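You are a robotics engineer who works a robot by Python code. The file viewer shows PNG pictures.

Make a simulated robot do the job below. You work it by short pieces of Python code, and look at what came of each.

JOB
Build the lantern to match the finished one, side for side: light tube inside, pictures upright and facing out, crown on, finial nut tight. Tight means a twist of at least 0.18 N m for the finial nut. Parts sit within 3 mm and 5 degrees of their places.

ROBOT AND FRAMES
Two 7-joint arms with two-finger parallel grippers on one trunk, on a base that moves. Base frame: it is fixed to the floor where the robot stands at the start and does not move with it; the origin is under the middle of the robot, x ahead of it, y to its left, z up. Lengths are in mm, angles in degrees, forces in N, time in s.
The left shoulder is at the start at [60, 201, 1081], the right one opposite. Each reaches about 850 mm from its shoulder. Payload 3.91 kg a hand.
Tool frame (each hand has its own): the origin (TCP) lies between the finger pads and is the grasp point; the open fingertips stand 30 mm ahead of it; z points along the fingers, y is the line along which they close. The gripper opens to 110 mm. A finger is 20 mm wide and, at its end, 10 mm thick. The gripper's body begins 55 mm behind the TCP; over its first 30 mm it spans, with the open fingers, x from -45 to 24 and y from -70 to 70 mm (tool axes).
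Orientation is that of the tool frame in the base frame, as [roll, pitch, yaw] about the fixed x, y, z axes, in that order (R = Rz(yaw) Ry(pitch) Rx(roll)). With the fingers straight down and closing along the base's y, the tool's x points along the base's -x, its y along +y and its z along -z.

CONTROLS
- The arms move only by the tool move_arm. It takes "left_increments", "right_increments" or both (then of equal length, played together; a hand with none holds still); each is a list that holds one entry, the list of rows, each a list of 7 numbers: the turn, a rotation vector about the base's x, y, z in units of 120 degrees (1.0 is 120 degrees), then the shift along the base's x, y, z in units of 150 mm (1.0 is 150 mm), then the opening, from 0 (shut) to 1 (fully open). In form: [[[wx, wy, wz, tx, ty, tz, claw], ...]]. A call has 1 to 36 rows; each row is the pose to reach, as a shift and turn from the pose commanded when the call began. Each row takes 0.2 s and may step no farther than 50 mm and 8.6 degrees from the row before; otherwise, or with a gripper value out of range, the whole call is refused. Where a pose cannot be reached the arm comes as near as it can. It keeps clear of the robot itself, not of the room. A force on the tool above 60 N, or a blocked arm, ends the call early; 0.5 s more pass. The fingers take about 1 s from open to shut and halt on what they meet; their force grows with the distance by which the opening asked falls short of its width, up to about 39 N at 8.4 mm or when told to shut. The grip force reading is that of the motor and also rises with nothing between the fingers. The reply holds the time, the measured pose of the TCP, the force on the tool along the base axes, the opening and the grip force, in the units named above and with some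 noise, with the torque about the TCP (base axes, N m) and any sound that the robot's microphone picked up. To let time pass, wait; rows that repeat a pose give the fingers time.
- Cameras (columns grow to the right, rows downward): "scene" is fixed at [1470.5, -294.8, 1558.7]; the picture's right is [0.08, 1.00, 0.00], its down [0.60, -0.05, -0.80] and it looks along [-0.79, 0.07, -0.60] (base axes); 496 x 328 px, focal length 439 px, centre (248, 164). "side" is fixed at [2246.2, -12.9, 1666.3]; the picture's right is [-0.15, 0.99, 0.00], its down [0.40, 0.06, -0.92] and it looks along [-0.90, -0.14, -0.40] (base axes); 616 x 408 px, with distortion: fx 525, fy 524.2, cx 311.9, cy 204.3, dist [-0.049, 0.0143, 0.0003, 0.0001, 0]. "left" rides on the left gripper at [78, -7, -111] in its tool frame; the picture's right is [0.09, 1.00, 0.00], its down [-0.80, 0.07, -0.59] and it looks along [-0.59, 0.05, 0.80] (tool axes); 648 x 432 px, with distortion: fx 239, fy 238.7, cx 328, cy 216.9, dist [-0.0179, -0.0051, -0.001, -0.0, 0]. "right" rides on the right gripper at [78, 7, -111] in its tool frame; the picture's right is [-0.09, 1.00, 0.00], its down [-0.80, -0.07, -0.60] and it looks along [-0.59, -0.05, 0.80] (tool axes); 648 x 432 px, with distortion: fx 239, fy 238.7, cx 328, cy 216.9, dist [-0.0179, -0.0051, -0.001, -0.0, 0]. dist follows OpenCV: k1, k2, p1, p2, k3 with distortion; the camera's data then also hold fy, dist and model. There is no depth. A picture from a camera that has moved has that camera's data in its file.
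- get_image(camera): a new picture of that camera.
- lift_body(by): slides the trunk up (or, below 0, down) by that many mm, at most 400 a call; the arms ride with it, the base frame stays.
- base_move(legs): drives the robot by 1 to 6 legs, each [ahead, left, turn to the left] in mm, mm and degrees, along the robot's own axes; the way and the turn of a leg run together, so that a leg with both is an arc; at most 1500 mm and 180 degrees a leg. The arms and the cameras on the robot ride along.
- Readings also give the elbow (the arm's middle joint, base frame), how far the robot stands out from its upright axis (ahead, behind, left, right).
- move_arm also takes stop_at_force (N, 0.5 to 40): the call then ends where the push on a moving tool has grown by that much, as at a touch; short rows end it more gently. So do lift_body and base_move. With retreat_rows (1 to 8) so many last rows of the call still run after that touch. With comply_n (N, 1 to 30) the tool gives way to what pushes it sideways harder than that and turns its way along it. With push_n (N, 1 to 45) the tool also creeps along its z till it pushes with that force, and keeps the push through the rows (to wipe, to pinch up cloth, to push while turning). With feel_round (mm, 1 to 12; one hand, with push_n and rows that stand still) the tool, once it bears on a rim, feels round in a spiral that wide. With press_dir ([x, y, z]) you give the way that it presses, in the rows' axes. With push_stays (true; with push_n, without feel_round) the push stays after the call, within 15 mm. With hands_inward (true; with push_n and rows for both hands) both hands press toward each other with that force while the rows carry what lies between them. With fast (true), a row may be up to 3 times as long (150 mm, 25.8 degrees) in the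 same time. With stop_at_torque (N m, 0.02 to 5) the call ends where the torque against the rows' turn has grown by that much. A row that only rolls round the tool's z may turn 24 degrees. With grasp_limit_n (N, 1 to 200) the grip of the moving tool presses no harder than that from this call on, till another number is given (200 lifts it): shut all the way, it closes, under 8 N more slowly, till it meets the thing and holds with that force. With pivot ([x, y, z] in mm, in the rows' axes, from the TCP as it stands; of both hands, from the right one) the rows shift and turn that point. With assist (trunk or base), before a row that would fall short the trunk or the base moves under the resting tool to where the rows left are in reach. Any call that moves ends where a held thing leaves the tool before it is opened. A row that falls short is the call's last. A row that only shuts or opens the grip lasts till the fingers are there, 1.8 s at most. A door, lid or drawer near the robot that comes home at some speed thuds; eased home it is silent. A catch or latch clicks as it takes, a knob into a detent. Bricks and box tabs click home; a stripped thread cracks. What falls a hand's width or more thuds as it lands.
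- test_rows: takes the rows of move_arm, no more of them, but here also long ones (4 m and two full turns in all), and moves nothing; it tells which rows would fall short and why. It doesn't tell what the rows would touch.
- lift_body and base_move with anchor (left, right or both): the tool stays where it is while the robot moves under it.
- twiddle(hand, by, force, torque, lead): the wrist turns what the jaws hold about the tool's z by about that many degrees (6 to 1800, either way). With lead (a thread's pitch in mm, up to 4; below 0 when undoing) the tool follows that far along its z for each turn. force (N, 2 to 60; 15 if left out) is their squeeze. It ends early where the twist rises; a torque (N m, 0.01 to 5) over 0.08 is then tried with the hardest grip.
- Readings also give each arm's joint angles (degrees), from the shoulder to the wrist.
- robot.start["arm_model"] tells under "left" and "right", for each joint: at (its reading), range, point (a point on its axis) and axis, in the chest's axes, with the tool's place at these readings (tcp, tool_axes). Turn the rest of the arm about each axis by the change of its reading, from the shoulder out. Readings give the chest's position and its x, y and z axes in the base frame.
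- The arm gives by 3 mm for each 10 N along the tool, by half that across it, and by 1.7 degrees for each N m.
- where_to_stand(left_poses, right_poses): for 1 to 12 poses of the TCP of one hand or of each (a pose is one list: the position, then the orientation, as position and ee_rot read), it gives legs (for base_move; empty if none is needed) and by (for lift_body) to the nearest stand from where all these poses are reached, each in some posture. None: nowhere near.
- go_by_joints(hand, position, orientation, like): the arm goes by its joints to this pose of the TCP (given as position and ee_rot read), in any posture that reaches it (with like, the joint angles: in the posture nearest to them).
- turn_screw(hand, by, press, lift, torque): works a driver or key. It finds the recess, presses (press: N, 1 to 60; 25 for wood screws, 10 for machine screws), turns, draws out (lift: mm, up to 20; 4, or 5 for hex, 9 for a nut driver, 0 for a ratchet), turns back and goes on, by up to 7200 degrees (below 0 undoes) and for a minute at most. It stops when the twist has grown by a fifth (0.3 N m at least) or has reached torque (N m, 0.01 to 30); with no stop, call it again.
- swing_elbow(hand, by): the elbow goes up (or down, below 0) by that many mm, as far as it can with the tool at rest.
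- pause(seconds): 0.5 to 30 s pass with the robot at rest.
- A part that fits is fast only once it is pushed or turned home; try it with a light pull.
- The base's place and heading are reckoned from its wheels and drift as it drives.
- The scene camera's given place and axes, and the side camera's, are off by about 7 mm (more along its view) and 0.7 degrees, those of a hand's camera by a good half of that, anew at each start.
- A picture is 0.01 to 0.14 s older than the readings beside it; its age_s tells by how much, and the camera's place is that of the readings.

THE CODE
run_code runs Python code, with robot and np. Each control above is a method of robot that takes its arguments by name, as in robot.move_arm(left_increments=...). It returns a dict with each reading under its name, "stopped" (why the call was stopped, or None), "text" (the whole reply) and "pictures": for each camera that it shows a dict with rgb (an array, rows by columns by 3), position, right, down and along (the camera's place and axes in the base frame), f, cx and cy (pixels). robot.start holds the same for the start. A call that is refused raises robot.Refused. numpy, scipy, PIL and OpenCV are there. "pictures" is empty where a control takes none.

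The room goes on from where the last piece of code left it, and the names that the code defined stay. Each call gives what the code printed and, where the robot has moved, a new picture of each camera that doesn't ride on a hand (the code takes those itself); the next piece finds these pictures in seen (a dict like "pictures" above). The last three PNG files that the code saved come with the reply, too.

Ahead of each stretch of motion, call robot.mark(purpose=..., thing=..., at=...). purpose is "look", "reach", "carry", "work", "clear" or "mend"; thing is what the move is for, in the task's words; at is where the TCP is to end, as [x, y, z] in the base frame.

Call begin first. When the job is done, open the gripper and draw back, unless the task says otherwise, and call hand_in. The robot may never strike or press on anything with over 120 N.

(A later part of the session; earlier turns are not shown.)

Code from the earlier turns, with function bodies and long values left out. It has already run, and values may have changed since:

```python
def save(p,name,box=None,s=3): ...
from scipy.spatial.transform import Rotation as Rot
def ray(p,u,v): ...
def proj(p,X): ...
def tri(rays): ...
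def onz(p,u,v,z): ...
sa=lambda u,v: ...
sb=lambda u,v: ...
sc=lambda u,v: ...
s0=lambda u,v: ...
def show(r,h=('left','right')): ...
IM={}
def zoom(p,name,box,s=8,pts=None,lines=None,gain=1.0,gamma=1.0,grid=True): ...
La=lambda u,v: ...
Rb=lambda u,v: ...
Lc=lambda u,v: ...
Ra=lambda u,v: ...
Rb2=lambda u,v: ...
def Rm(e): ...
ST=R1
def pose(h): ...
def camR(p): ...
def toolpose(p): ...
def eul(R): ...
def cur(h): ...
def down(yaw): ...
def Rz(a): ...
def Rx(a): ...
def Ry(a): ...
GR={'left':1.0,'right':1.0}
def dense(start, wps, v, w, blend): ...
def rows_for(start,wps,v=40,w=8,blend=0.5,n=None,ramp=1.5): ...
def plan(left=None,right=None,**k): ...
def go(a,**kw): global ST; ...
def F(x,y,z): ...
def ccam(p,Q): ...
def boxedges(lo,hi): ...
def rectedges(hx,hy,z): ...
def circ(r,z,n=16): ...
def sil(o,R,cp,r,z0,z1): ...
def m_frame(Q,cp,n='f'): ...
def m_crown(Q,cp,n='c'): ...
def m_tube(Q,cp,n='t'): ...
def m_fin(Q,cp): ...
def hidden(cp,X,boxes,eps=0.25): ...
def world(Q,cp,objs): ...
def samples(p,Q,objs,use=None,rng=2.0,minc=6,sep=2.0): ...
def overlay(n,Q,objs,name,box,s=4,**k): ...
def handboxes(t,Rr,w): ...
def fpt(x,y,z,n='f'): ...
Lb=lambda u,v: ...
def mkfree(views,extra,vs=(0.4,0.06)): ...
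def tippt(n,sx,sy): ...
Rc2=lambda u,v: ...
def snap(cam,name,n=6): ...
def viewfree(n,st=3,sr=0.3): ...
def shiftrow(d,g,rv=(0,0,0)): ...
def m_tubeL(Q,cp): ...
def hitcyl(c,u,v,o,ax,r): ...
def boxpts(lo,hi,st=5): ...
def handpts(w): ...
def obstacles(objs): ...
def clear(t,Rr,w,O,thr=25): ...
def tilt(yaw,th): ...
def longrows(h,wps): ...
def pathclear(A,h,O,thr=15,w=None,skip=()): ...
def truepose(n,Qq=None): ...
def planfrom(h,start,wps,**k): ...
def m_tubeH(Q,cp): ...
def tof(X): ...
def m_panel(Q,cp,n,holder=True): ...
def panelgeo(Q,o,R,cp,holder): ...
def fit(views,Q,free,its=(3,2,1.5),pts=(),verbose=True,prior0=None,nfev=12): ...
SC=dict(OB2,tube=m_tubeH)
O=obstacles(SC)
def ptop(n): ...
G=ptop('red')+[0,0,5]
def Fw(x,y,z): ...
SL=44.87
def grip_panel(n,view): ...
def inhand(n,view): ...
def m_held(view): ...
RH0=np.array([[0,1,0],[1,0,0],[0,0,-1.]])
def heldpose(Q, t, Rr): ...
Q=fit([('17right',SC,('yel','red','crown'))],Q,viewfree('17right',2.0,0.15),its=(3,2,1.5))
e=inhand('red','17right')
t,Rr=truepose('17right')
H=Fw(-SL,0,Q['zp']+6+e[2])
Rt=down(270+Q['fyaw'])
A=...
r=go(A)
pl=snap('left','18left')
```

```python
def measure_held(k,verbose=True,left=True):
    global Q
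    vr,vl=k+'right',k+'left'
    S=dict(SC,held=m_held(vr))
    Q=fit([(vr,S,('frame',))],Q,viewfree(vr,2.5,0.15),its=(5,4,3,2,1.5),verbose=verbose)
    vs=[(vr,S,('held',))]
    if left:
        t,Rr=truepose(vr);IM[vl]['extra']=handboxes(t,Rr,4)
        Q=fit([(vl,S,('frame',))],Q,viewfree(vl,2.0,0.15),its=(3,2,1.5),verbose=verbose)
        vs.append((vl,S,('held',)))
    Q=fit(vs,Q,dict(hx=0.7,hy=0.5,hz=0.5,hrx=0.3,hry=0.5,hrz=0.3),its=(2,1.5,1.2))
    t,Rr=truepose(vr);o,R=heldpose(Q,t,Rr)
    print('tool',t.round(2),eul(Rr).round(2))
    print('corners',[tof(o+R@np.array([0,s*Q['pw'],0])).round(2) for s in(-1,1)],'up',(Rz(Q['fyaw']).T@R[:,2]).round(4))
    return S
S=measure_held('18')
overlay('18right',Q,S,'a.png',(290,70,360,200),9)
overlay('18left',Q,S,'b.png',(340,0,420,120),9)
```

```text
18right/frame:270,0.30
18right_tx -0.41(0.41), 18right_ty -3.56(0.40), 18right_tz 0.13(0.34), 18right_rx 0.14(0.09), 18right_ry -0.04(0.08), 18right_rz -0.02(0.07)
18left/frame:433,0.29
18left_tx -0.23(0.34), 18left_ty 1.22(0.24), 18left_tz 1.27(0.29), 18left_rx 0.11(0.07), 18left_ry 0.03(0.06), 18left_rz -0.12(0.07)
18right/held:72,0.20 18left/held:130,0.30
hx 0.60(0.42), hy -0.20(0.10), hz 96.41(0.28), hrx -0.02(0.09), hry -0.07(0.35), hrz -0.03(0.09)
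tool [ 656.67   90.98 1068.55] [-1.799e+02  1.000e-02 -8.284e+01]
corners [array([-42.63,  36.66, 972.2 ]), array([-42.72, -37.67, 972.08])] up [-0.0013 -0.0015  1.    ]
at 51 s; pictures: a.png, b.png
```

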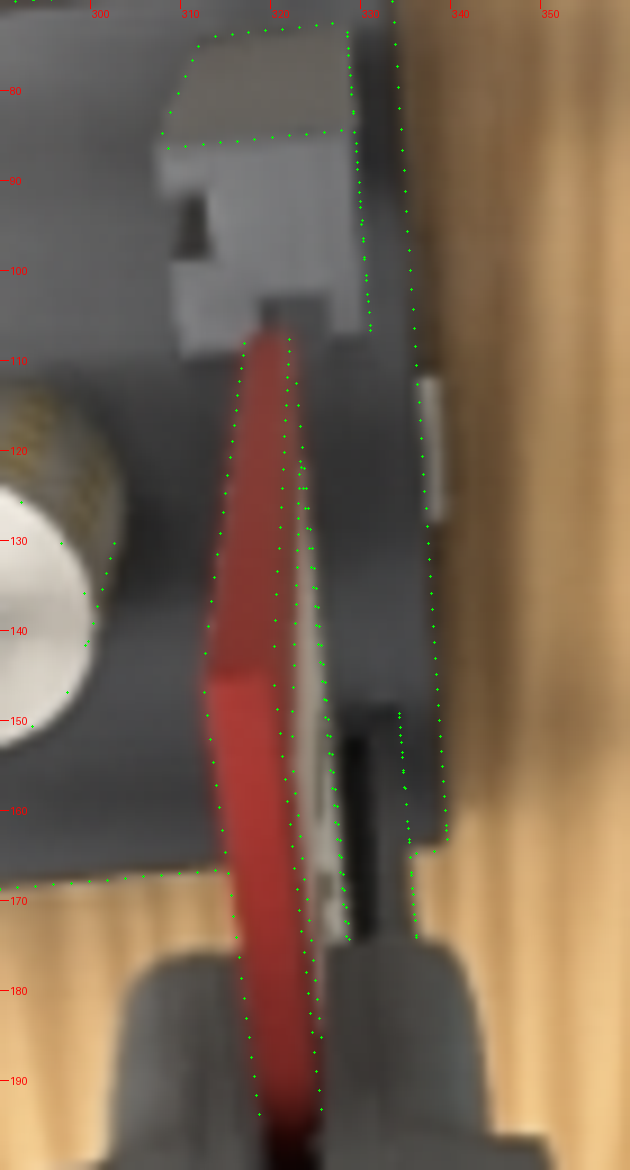

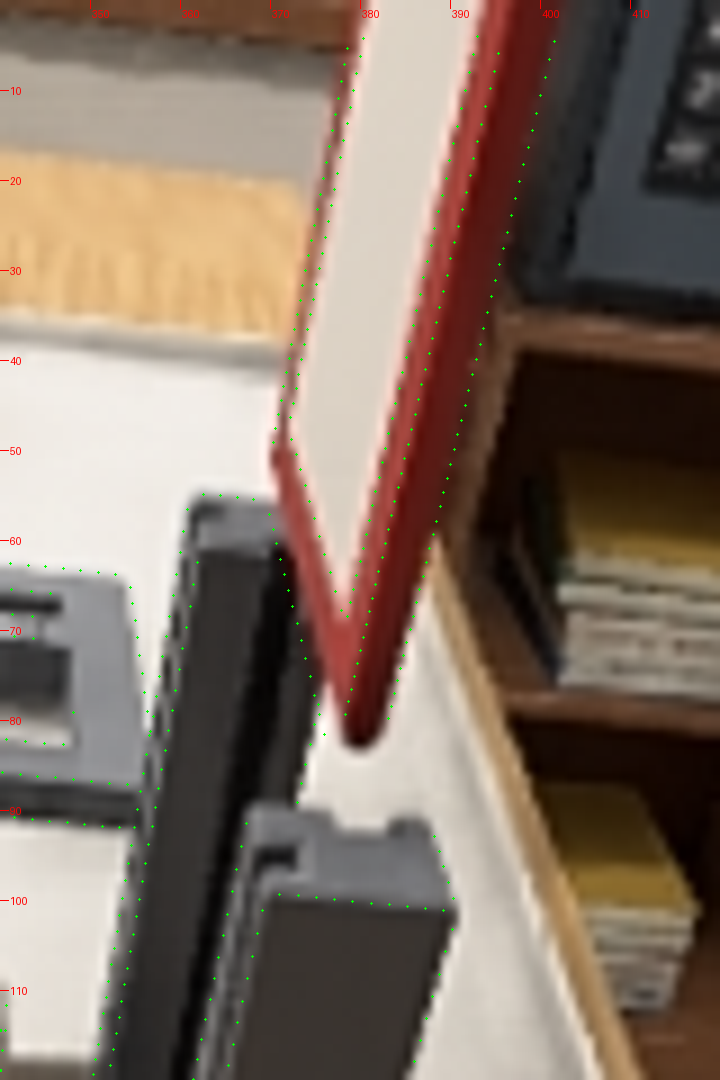

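```python
def insert_panel(view,target,normal_yaw,bias=(0,0),first_only=False):
    t,Rr=truepose(view);o,R=heldpose(Q,t,Rr)
    # wanted panel axes: same sense as now, squared to the frame
    yaw=np.degrees(np.arctan2(R[1,0],R[0,0]));yaw_t=Q['fyaw']+90*np.round((yaw-Q['fyaw'])/90)
    dR=Rz(yaw_t)@R.T;rv=Rot.from_matrix(dR).as_rotvec(degrees=True)
    ot=Fw(target[0]+bias[0],target[1]+bias[1],0);off=dR@(t-o)
    zs=[o[2]-1,Q['zp']+2,Q['zp']-0.5,Q['zp']-3,Q['zp']-7,Q['zp']-14]+list(np.linspace(Q['zp']-24,Q['zb']+6,6))+[Q['zb']+2,Q['zb']-1,Q['zb']-4]
    zs=[z for z in zs if z<o[2]]
    rows=[shiftrow(ot+[0,0,z]+off-t,0,rv) for z in zs]
    print('corr',(ot+off-t)[:2].round(2),rv.round(2),'expect z',round(ST['right_position'][2]-(o[2]-Q['zb']),1))
    return go({'right_increments':[rows]},stop_at_force=5,comply_n=1.5)
r=insert_panel('18right',(-SL,0),180,bias=(0.2,-0.2))
pr=snap('right','19right');pl=snap('left','19left')
zoom(pr,'a.png',(100,0,550,290),3);zoom(pl,'b.png',(240,0,420,200),5)
```

```text
corr [-1.91  0.21] [-0.1   0.06  0.07] expect z 973.0
t 56.0 stopped stopped in row 15 (right hand): the force on the tool changed by as much as was asked; the commanded pose now lies on the row's line, as far along as the tool got
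right [654.1, 91.3, 972.6] [-179.9, 0.0, -82.9] F [0.2, -0.9, -1.1] T [0.01, 0.01, 0.01] w 2.8 g 38.8 q [-20.8, 48.8, 30.5, 96.4, -42.0, 63.0, -17.9]
at 56 s; pictures: scene, side, a.png, b.png
```

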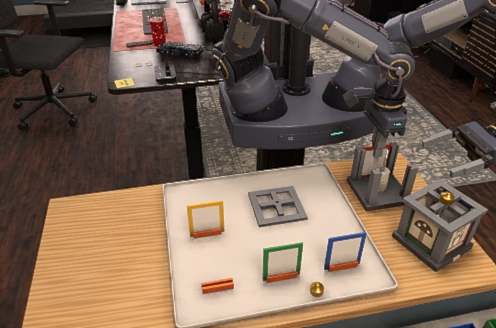

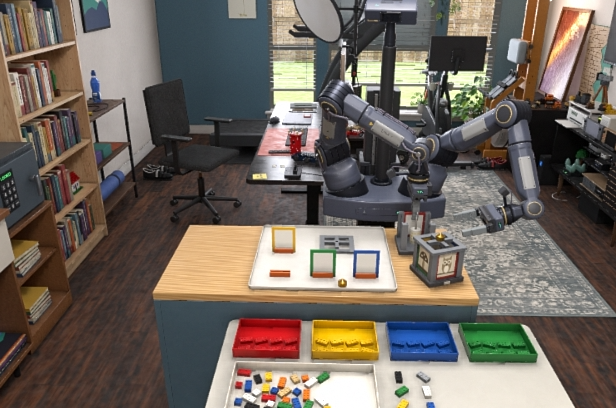

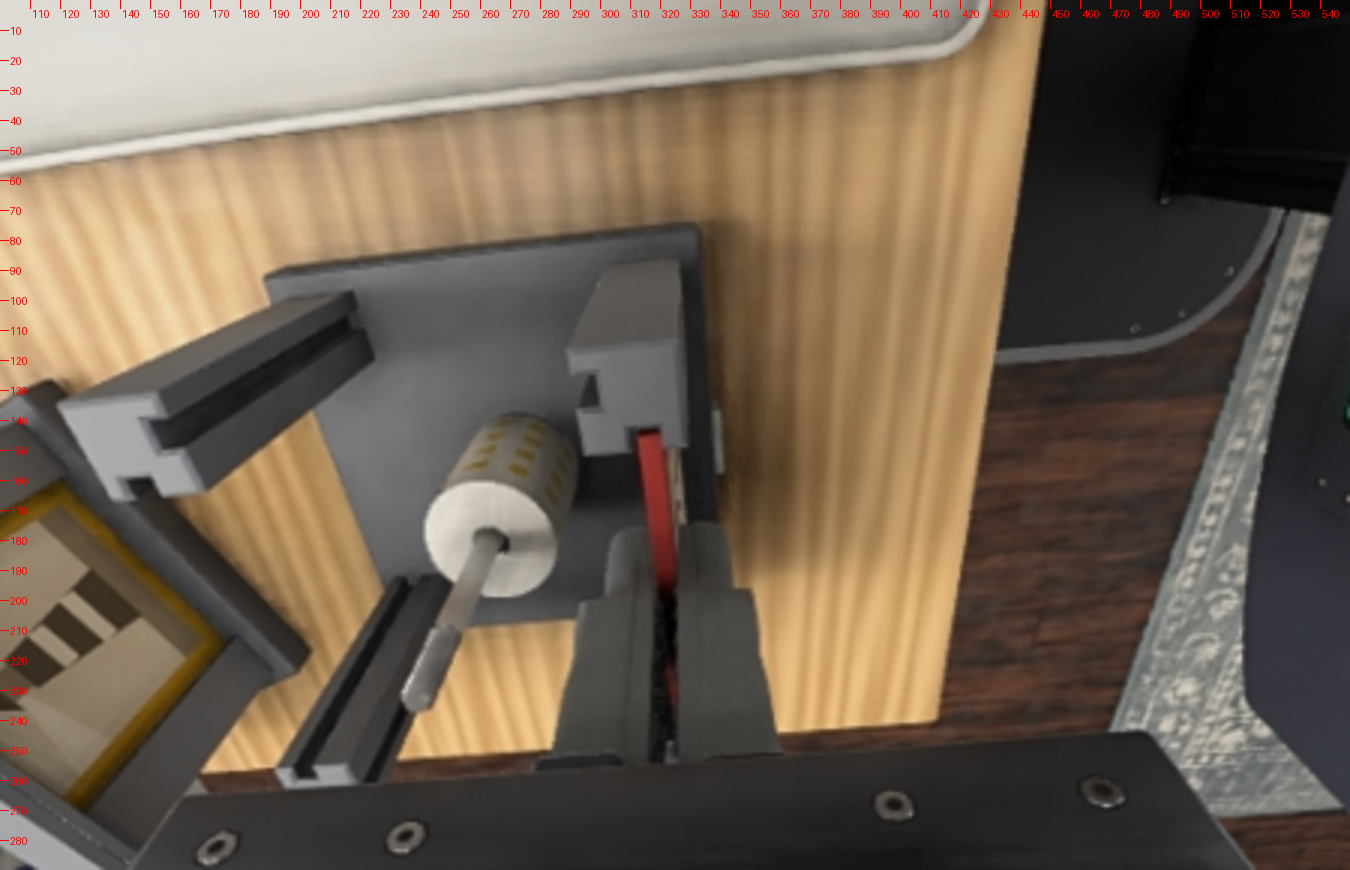

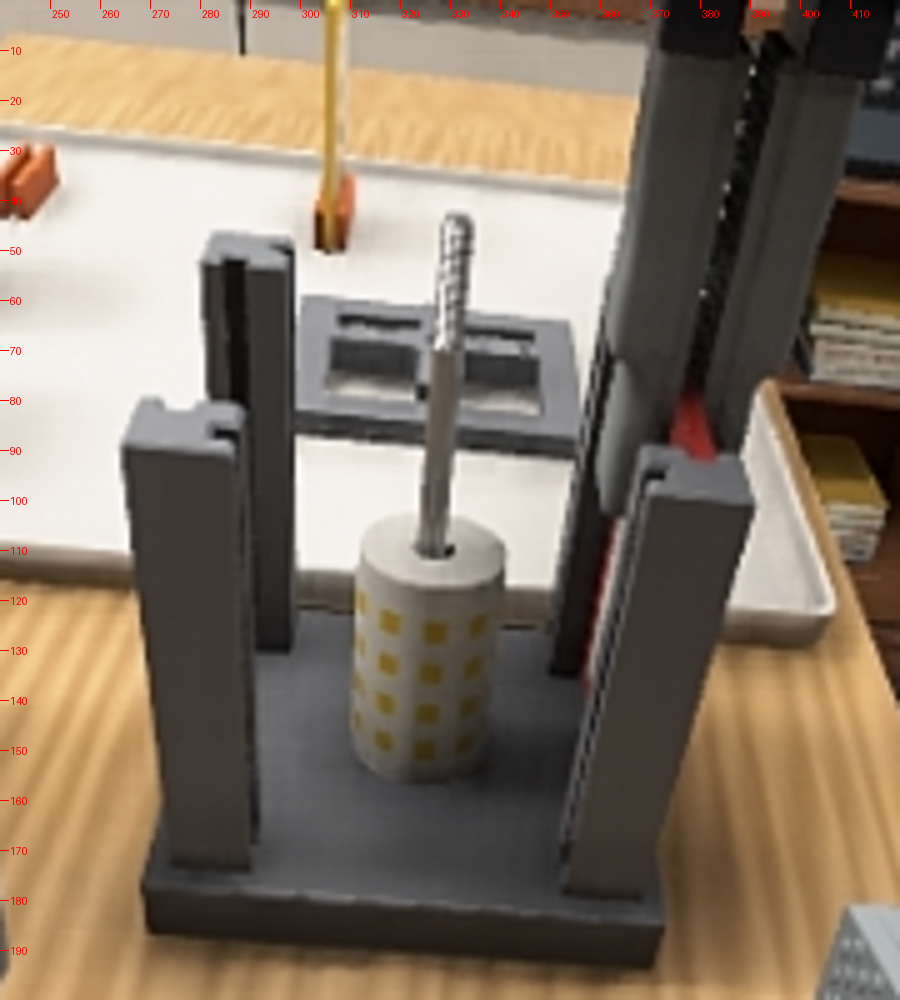

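```python
def placed(n,x,y,ang):
    def f(Q,cp):
        return panelgeo(Q,Fw(x,y,Q['zb']),Rz(Q['fyaw']+ang),cp,False)
    SC['p'+n]=f
def release_and_rise(view,thing,g=0.2,dz=48):
    global Q
    t,Rr=toolpose(IM[view])
    robot.mark(purpose='clear',thing=thing,at=(t+[0,0,dz]).round().tolist())
    GR['right']=g
    A=planfrom('right',(t,Rr),[(t+[0,0,dz],Rr,g)],v=35)
    A['right_increments'][0].insert(0,shiftrow((0,0,0),g))
    return go(A)
def reach_panel(n,thing,view,yaw,via):
    global Q,O
    Q=fit([(view,SC,('frame',))],Q,viewfree(view,2.5,0.15),its=(5,4,3,2,1.5))
    G=ptop(n)+[0,0,5];t,Rr=truepose(view);Rg=down(yaw)
    robot.mark(purpose='reach',thing=thing,at=G.round().tolist())
    A=planfrom('right',(t,Rr),via(t,G)+[(G+[0,0,50],Rg,0.22),(G,Rg,0.22)],v=40,blend=0.3)
    O=obstacles(SC);c=pathclear(A,'right',O,20);tx=robot.test_rows(**A)['text'];print(c,tx)
    assert tx.startswith('every row') and all(v[0]>6 for v in c.values())
    return go(A)
placed('red',-SL,0,0)
release_and_rise('19right','red owl panel')
pr=snap('right','20right')
r=reach_panel('yel','yellow lighthouse panel','20right',277.2,lambda t,G:[(t+[15,-50,12],down(277.2),0.22),(G+[-8,25,72],down(277.2),0.22)])
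pr=snap('right','21right')
Q=fit([('21right',SC,('yel','grn','crown'))],Q,viewfree('21right',2.0,0.15),its=(4,3,2,1.5))
t,Rr=truepose('21right');print(t,eul(Rr),Rr.T@(ptop('yel')-t))
overlay('20right',Q,SC,'a.png',(180,30,450,270),4)
overlay('21right',Q,SC,'b.png',(150,60,550,290),3.5)
```

```text
t 57.6 stopped None
right [654.5, 91.1, 1021.1] [180.0, -0.1, -82.8] F [0.5, 0.5, -0.9] T [-0.02, -0.04, -0.02] w 21.9 g 0.1 q [-21.3, 44.7, 32.7, 93.1, -38.2, 69.6, -20.6]
20right/frame:360,0.22
20right_tx -1.46(0.30), 20right_ty -0.73(0.26), 20right_tz 0.49(0.19), 20right_rx 0.06(0.07), 20right_ry 0.00(0.06), 20right_rz -0.00(0.06)
{'tip-frame': (19.1, 0), 'tip-yel': (8.5, 12), 'fing-yel': (8.5, 13)} every row is in reach
t 60.9 stopped None
right [802.9, -315.4, 957.6] [180.0, 0.2, -82.8] F [0.3, 0.2, -0.3] T [0.01, -0.02, -0.01] w 23.7 g 0.1 q [32.4, 32.4, 25.2, 91.2, -38.3, 60.8, -81.8]
21right/crown:45,0.12 21right/grn:23,0.07 21right/yel:94,0.15
21right_tx 0.03(0.24), 21right_ty 0.34(0.45), 21right_tz 0.45(0.65), 21right_rx -0.03(0.12), 21right_ry -0.03(0.09), 21right_rz -0.00(0.05)
[ 803.10094022 -315.06105331  957.42923305] [ 1.79993155e+02  3.80418167e-02 -8.28735354e+01] [ 0.26547592 -1.42090596  4.41955645]
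at 61 s; pictures: scene, side, a.png, b.png
```

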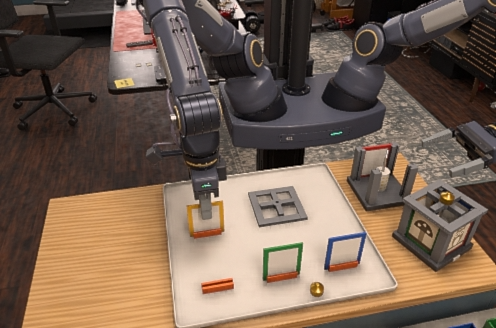

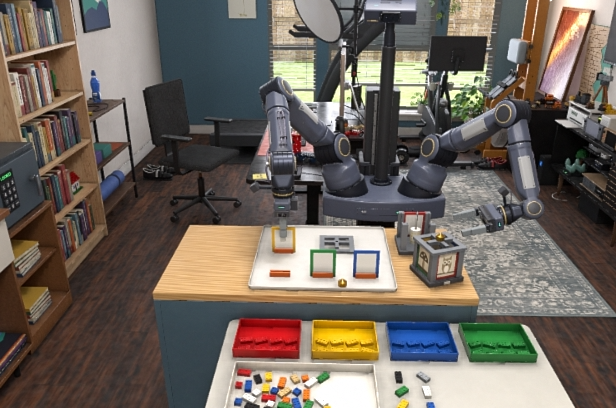

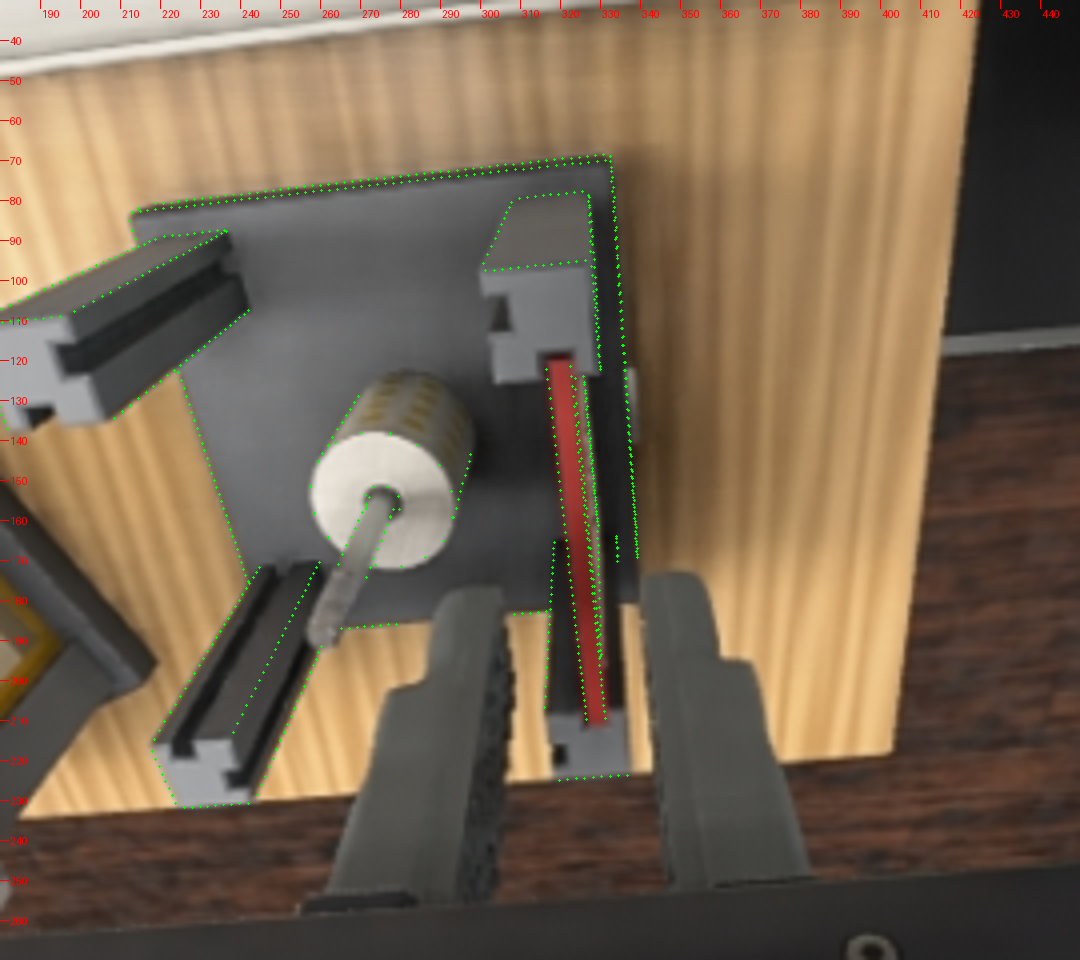

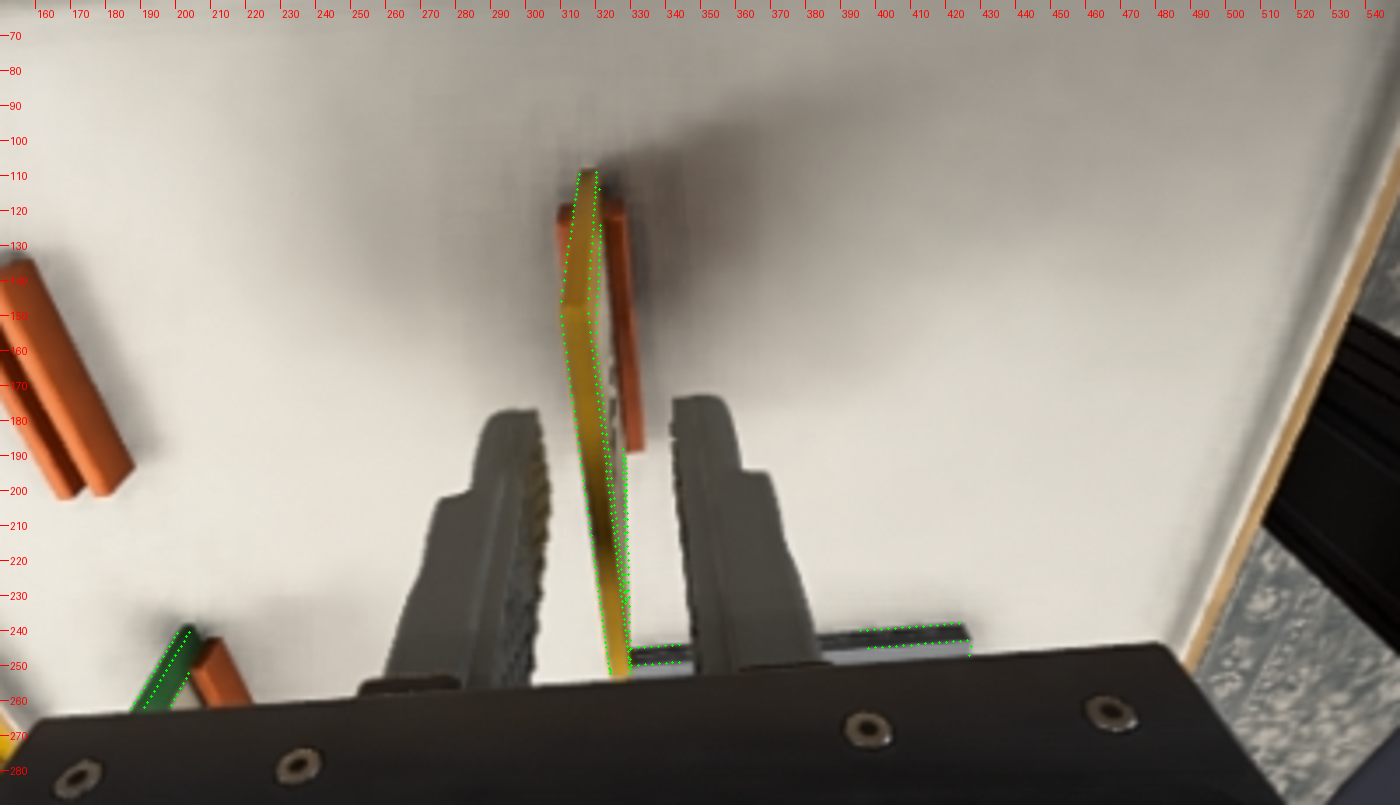

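```python
def carry_panel(n,thing,view,use,target,yaw0,dyaw,via=(0,0)):
    global Q
    Q=fit([(view,SC,use)],Q,viewfree(view,2.0,0.15),its=(3,2,1.5))
    e=inhand(n,view);t,Rr=truepose(view);print(e,eul(Rr))
    Q.update(hx=e[0]+0.5,hy=-0.2,hz=e[2],hrx=0.,hry=0.,hrz=0.)
    y1=yaw0+dyaw;Rt=down(y1)
    H=Fw(*target,Q['zp']+6)-Rt@np.array([Q['hx'],Q['hy'],Q['hz']])
    robot.mark(purpose='carry',thing=thing,at=Fw(*target,Q['zb']+e[2]).round().tolist())
    d=H-t;d[2]=0;u=d/np.linalg.norm(d);zt=1083-t[2];v=np.array([*via,0])
    A=planfrom('right',(t,Rr),[(t+[0,0,22],Rr,0),(t+[0,0,45],Rr,0),(t+u*25+[0,0,zt-12],down(yaw0+dyaw*0.12),0),(t+d*0.55+v+[0,0,zt],down(yaw0+dyaw*0.55),0),(H+[0,0,14],Rt,0),(H,Rt,0)],v=36,w=8.2,blend=0.3,ramp=2.5)
    tx=robot.test_rows(**A)['text'];print(len(A['right_increments'][0]),tx);assert tx.startswith('every row')
    SC.pop(n)
    return go(A)
r=grip_panel('yel','21right');pr=snap('right','22right');assert r['right_grip_force']>15
r=carry_panel('yel','yellow lighthouse panel','22right',('yel','grn','crown'),(SL,0),270+Q['fyaw'],-180)
pr=snap('right','23right');pl=snap('left','23left')
S=measure_held('23')
overlay('23right',Q,S,'a.png',(200,30,450,270),4.5)
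overlay('23left',Q,S,'b.png',(230,0,400,130),7)
```

```text
t 62.1 stopped None
right [804.2, -316.5, 957.0] [180.0, 0.1, -82.8] F [-0.3, -0.4, -0.1] T [0.01, -0.05, -0.02] w 2.9 g 38.5 q [32.3, 32.5, 25.2, 91.0, -38.3, 60.9, -81.8]
22right/crown:57,0.10 22right/grn:24,0.06 22right/yel:43,0.13
22right_tx 0.30(0.27), 22right_ty -1.26(0.56), 22right_tz -0.56(0.72), 22right_rx -0.05(0.13), 22right_ry 0.00(0.10), 22right_rz 0.03(0.07)
[ 0.50002518 -0.14058199 94.74440313] [ 1.79906484e+02  2.06119028e-02 -8.27881477e+01]
27 every row is in reach
t 67.9 stopped None
right [744.4, 100.9, 1067.6] [-179.9, 0.1, 97.2] F [0.5, 0.4, -0.4] T [0.01, 0.0, 0.02] w 2.9 g 39.3 q [-36.5, 46.9, 2.4, 70.3, -17.9, 76.3, 134.3]
23right/frame:226,0.26
23right_tx 3.02(0.48), 23right_ty 0.30(0.32), 23right_tz -0.91(0.32), 23right_rx -0.12(0.07), 23right_ry 0.09(0.09), 23right_rz 0.00(0.07)
23left/frame:424,0.25
23left_tx -0.46(0.36), 23left_ty 1.10(0.23), 23left_tz 1.30(0.29), 23left_rx 0.14(0.07), 23left_ry 0.00(0.06), 23left_rz -0.09(0.07)
23right/held:63,0.19 23left/held:106,0.21
hx -0.17(0.37), hy -0.42(0.09), hz 94.54(0.26), hrx 0.11(0.08), hry 0.40(0.36), hrz -0.17(0.14)
tool [ 745.89  103.01 1067.32] [-179.71    0.19   97.16]
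corners [array([ 46.14, -36.93, 972.65]), array([ 46.06,  37.39, 972.92])] up [ 0.0069 -0.0036  1.    ]
at 68 s; pictures: scene, side, a.png, b.png
```

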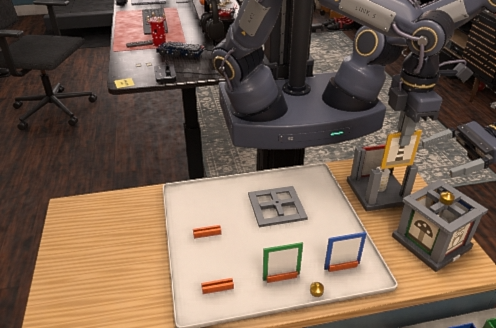

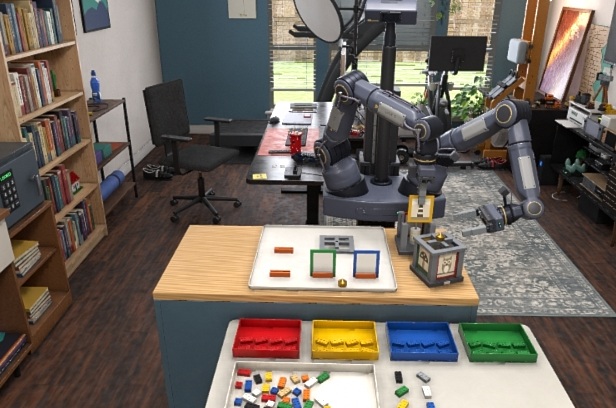

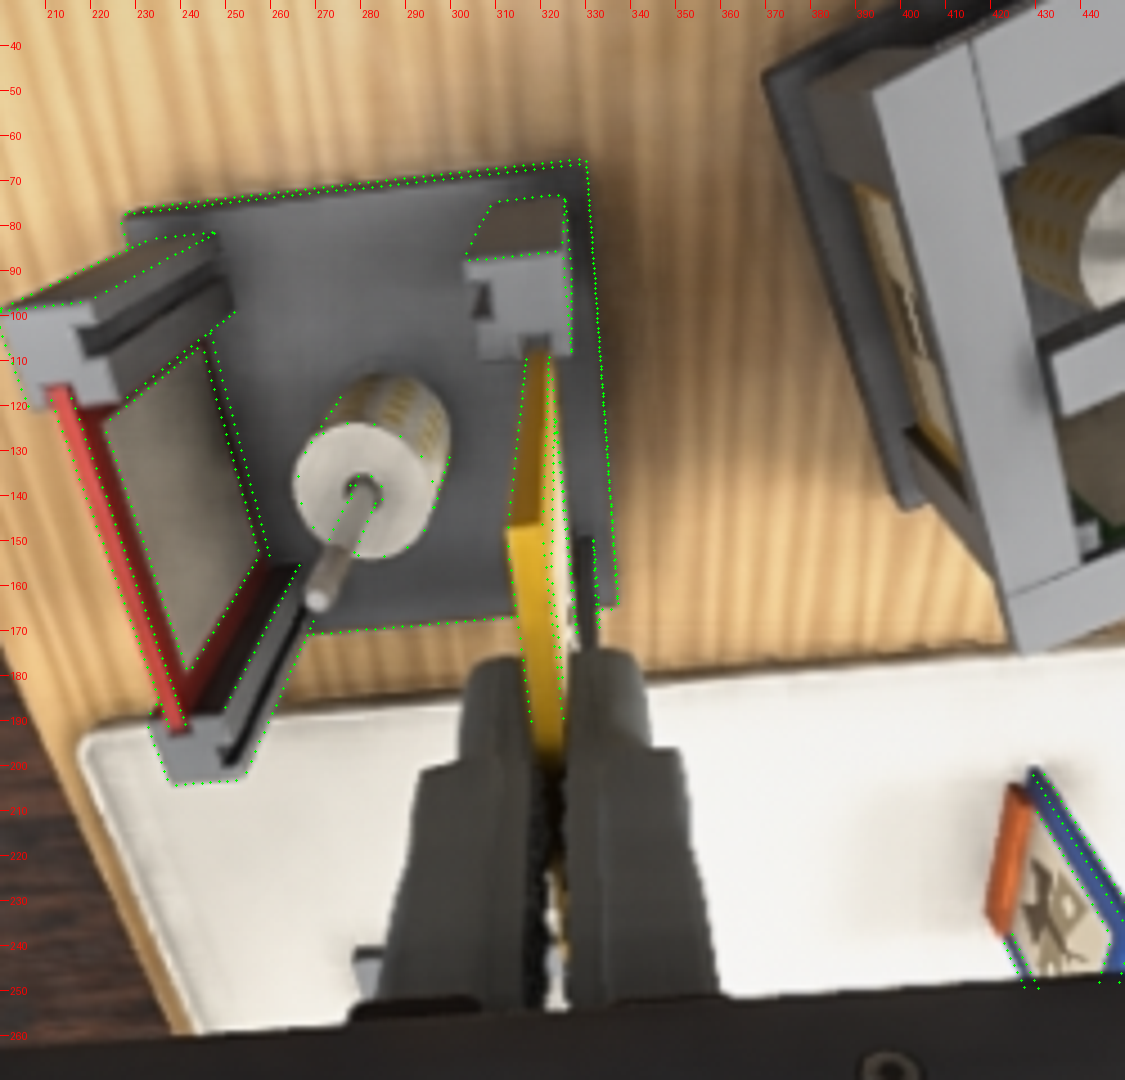

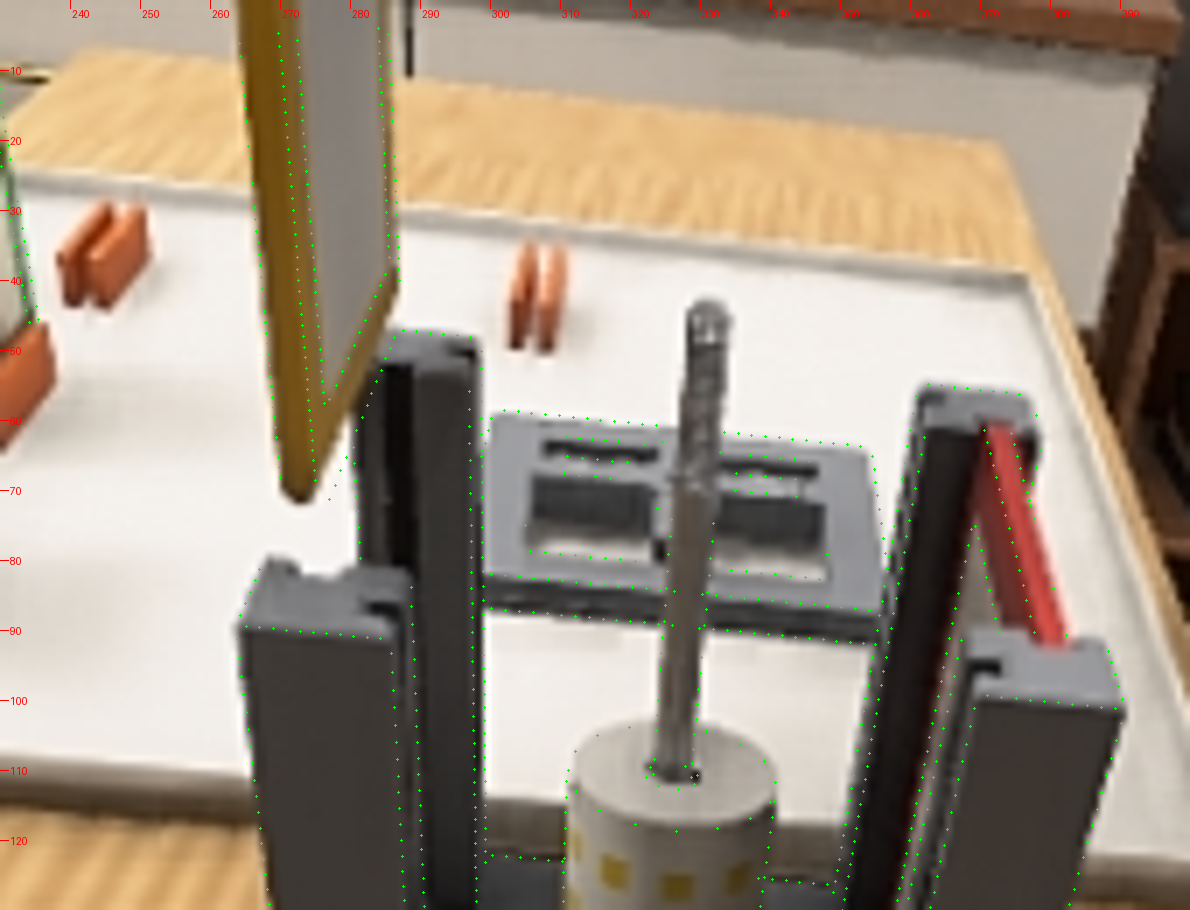

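```python
r=insert_panel('23right',(SL,0),0,bias=(0.1,0))
pr=snap('right','24right');pl=snap('left','24left')
zoom(pr,'a.png',(100,0,550,290),3);zoom(pl,'b.png',(240,0,420,200),5)
```

```text
corr [-1.78 -0.11] [-0.16 -0.42 -0.06] expect z 972.0
t 73.2 stopped stopped in row 15 (right hand): the force on the tool changed by as much as was asked; the commanded pose now lies on the row's line, as far along as the tool got
right [742.5, 100.4, 970.6] [179.8, 0.2, 97.2] F [0.7, -0.1, -0.5] T [0.02, 0.01, 0.02] w 2.9 g 39.1 q [-35.1, 52.7, 0.1, 78.9, -19.1, 61.4, 135.8]
at 73 s; pictures: scene, side, a.png, b.png
```

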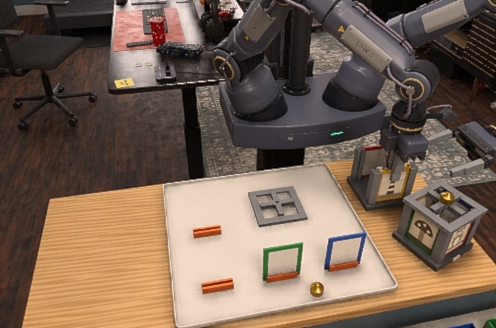

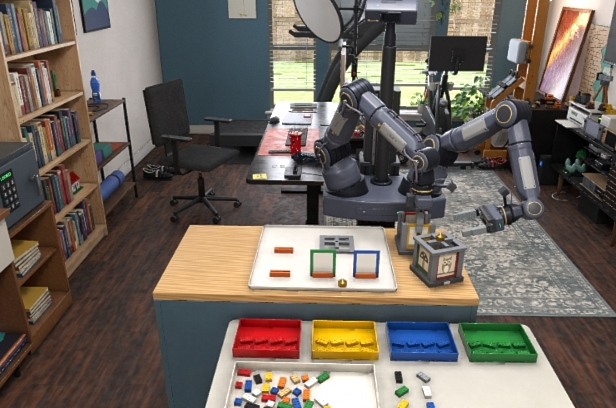

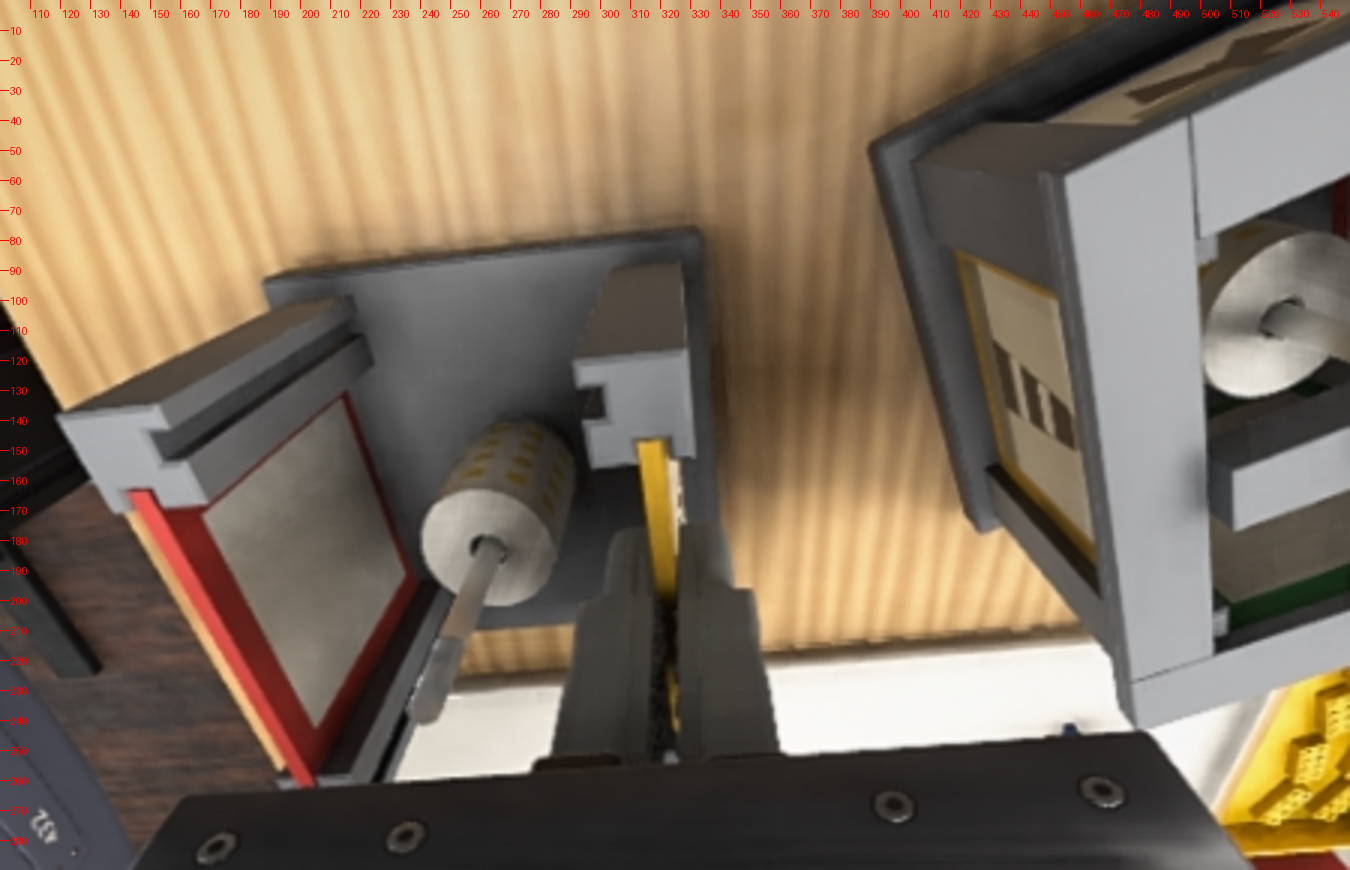

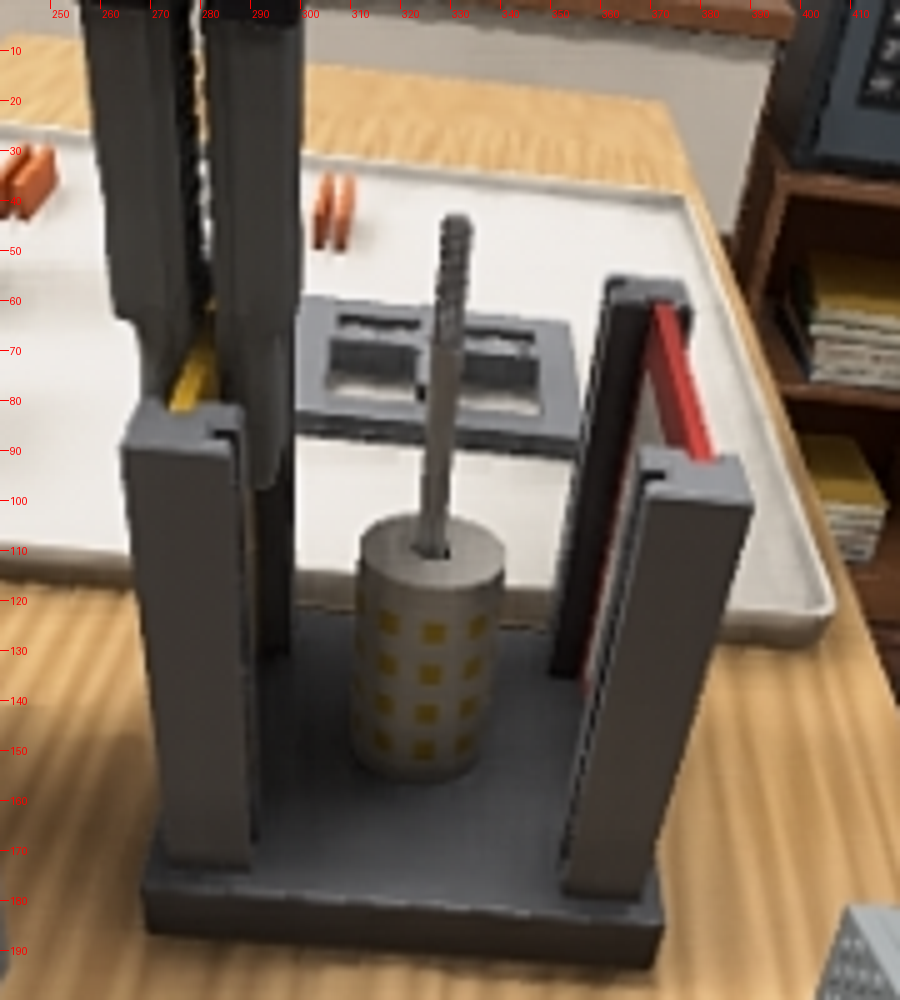

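```python
placed('yel',SL,0,180)
release_and_rise('24right','yellow lighthouse panel')
pr=snap('right','25right')
r=reach_panel('blu','blue butterfly panel','25right',97.2,lambda t,G:[(t+[25,-35,22],down(97.2),0.22),(G+[-22,14,74],down(97.2),0.22)])
pr=snap('right','26right')
Q=fit([('26right',SC,('blu','grn','crown','frame'))],Q,viewfree('26right',2.0,0.15),its=(5,4,3,2,1.5))
t,Rr=truepose('26right');print(t,eul(Rr),Rr.T@(ptop('blu')-t))
overlay('25right',Q,SC,'a.png',(180,30,450,270),4)
overlay('26right',Q,SC,'b.png',(0,0,648,290),2.2)
```

```text
t 74.8 stopped None
right [742.6, 102.8, 1018.9] [179.8, 0.2, 97.3] F [0.3, 0.3, 0.5] T [-0.03, -0.01, 0.01] w 21.9 g 0.1 q [-36.5, 49.3, 0.4, 75.6, -17.9, 68.2, 134.8]
25right/frame:272,0.20
25right_tx 4.01(0.24), 25right_ty 0.41(0.22), 25right_tz 0.28(0.20), 25right_rx -0.09(0.07), 25right_ry 0.02(0.06), 25right_rz -0.00(0.04)
{'tip-blu': (6.3, 7), 'fing-blu': (6.3, 8)} every row is in reach
t 77.0 stopped None
right [917.1, -51.2, 958.2] [179.8, -0.2, 97.3] F [-0.1, 0.0, 0.1] T [0.01, -0.01, 0.02] w 24.3 g 0.0 q [-12.8, 59.9, -1.5, 53.5, -19.2, 71.6, 108.4]
26right/blu:93,0.34 26right/crown:340,0.19 26right/frame:72,0.95 26right/grn:5,0.79
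26right_tx 2.94(0.17), 26right_ty -1.24(0.39), 26right_tz 0.74(0.26), 26right_rx 0.07(0.08), 26right_ry -0.04(0.06), 26right_rz -0.07(0.04)
[917.33966445 -50.44300654 958.79747225] [179.8077271   -0.29327789  97.29623331] [ 1.02165288 -0.10429364  4.97862719]
at 77 s; pictures: scene, side, a.png, b.png
```

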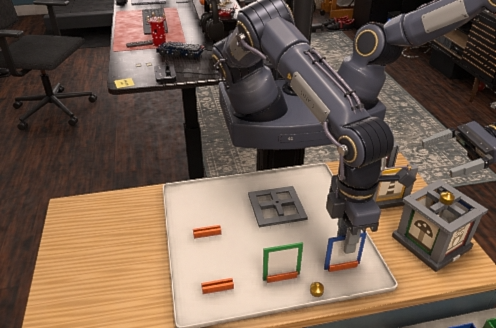

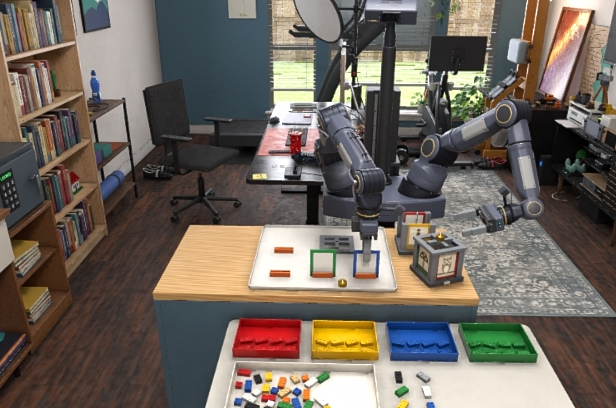

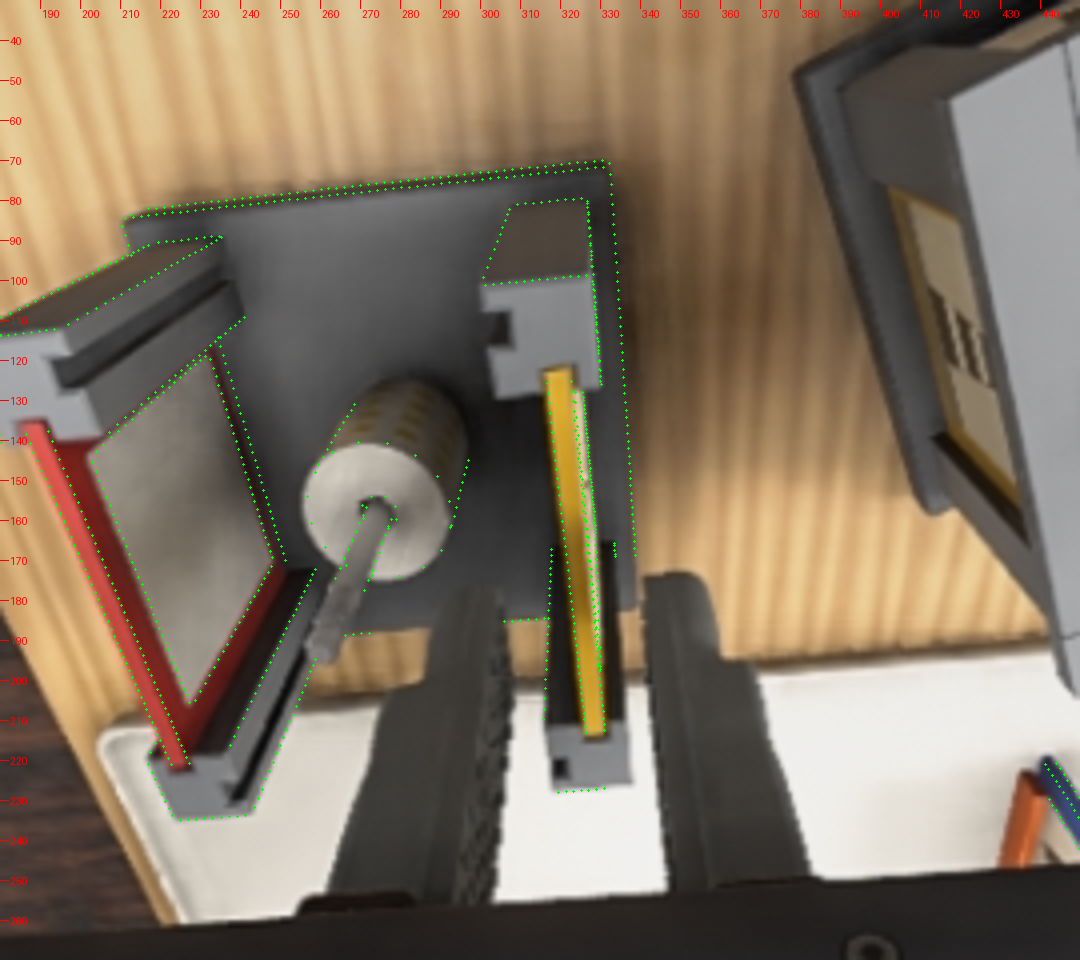

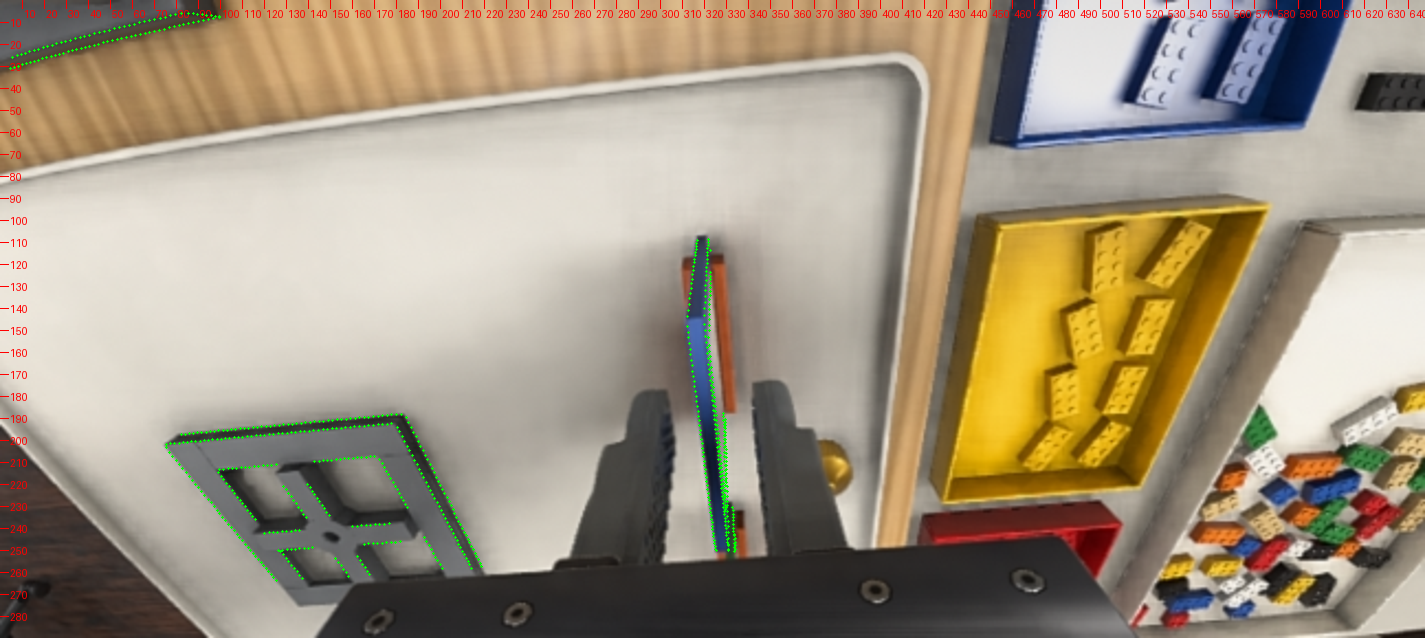

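```python
r=grip_panel('blu','26right');pr=snap('right','27right');assert r['right_grip_force']>15
Q.update({'27right_tx':3.0})
r=carry_panel('blu','blue butterfly panel','27right',('blu','crown'),(0,-SL),90+Q['fyaw'],90)
pr=snap('right','28right');pl=snap('left','28left')
S=measure_held('28')
overlay('28right',Q,S,'a.png',(200,30,450,270),4.5)
overlay('28left',Q,S,'b.png',(230,0,400,130),7)
```

```text
t 77.9 stopped None
right [917.8, -52.3, 959.6] [179.8, -0.1, 97.3] F [0.8, -0.5, -0.1] T [-0.01, 0.03, 0.03] w 2.6 g 39.1 q [-12.9, 59.9, -1.5, 53.3, -19.2, 71.8, 108.4]
27right/blu:54,0.51 27right/crown:374,0.16
27right_tx 2.04(0.22), 27right_ty 2.73(0.41), 27right_tz 0.44(0.50), 27right_rx -0.06(0.08), 27right_ry 0.03(0.08), 27right_rz 0.15(0.05)
[-0.75851602 -0.20491554 95.59372592] [ 1.79818977e+02 -2.90145771e-02  9.74566454e+01]
16 every row is in reach
t 81.7 stopped None
right [704.8, 49.6, 1068.3] [-179.8, -0.1, -172.9] F [-0.6, 0.3, -0.7] T [-0.03, 0.0, -0.02] w 2.5 g 38.8 q [-24.5, 37.4, 18.9, 86.4, -27.4, 74.0, 52.2]
28right/frame:183,0.19
28right_tx 0.67(0.47), 28right_ty 0.41(0.36), 28right_tz -1.03(0.31), 28right_rx 0.04(0.08), 28right_ry -0.12(0.11), 28right_rz -0.12(0.08)
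28left/frame:425,0.28
28left_tx -0.23(0.37), 28left_ty 1.07(0.22), 28left_tz 1.49(0.29), 28left_rx 0.17(0.07), 28left_ry 0.03(0.06), 28left_rz -0.11(0.07)
28right/held:66,0.29 28left/held:111,0.15
hx -0.39(0.09), hy -0.03(0.09), hz 94.91(0.09), hrx 0.13(0.10), hry -0.02(0.19), hrz -0.27(0.21)
tool [ 704.     50.6  1068.91] [-1.7986e+02 -7.0000e-02 -1.7299e+02]
corners [array([ 36.23, -46.23, 973.97]), array([-38.09, -46.25, 974.03])] up [9.0e-04 4.7e-03 1.0e+00]
at 82 s; pictures: scene, side, a.png, b.png
```

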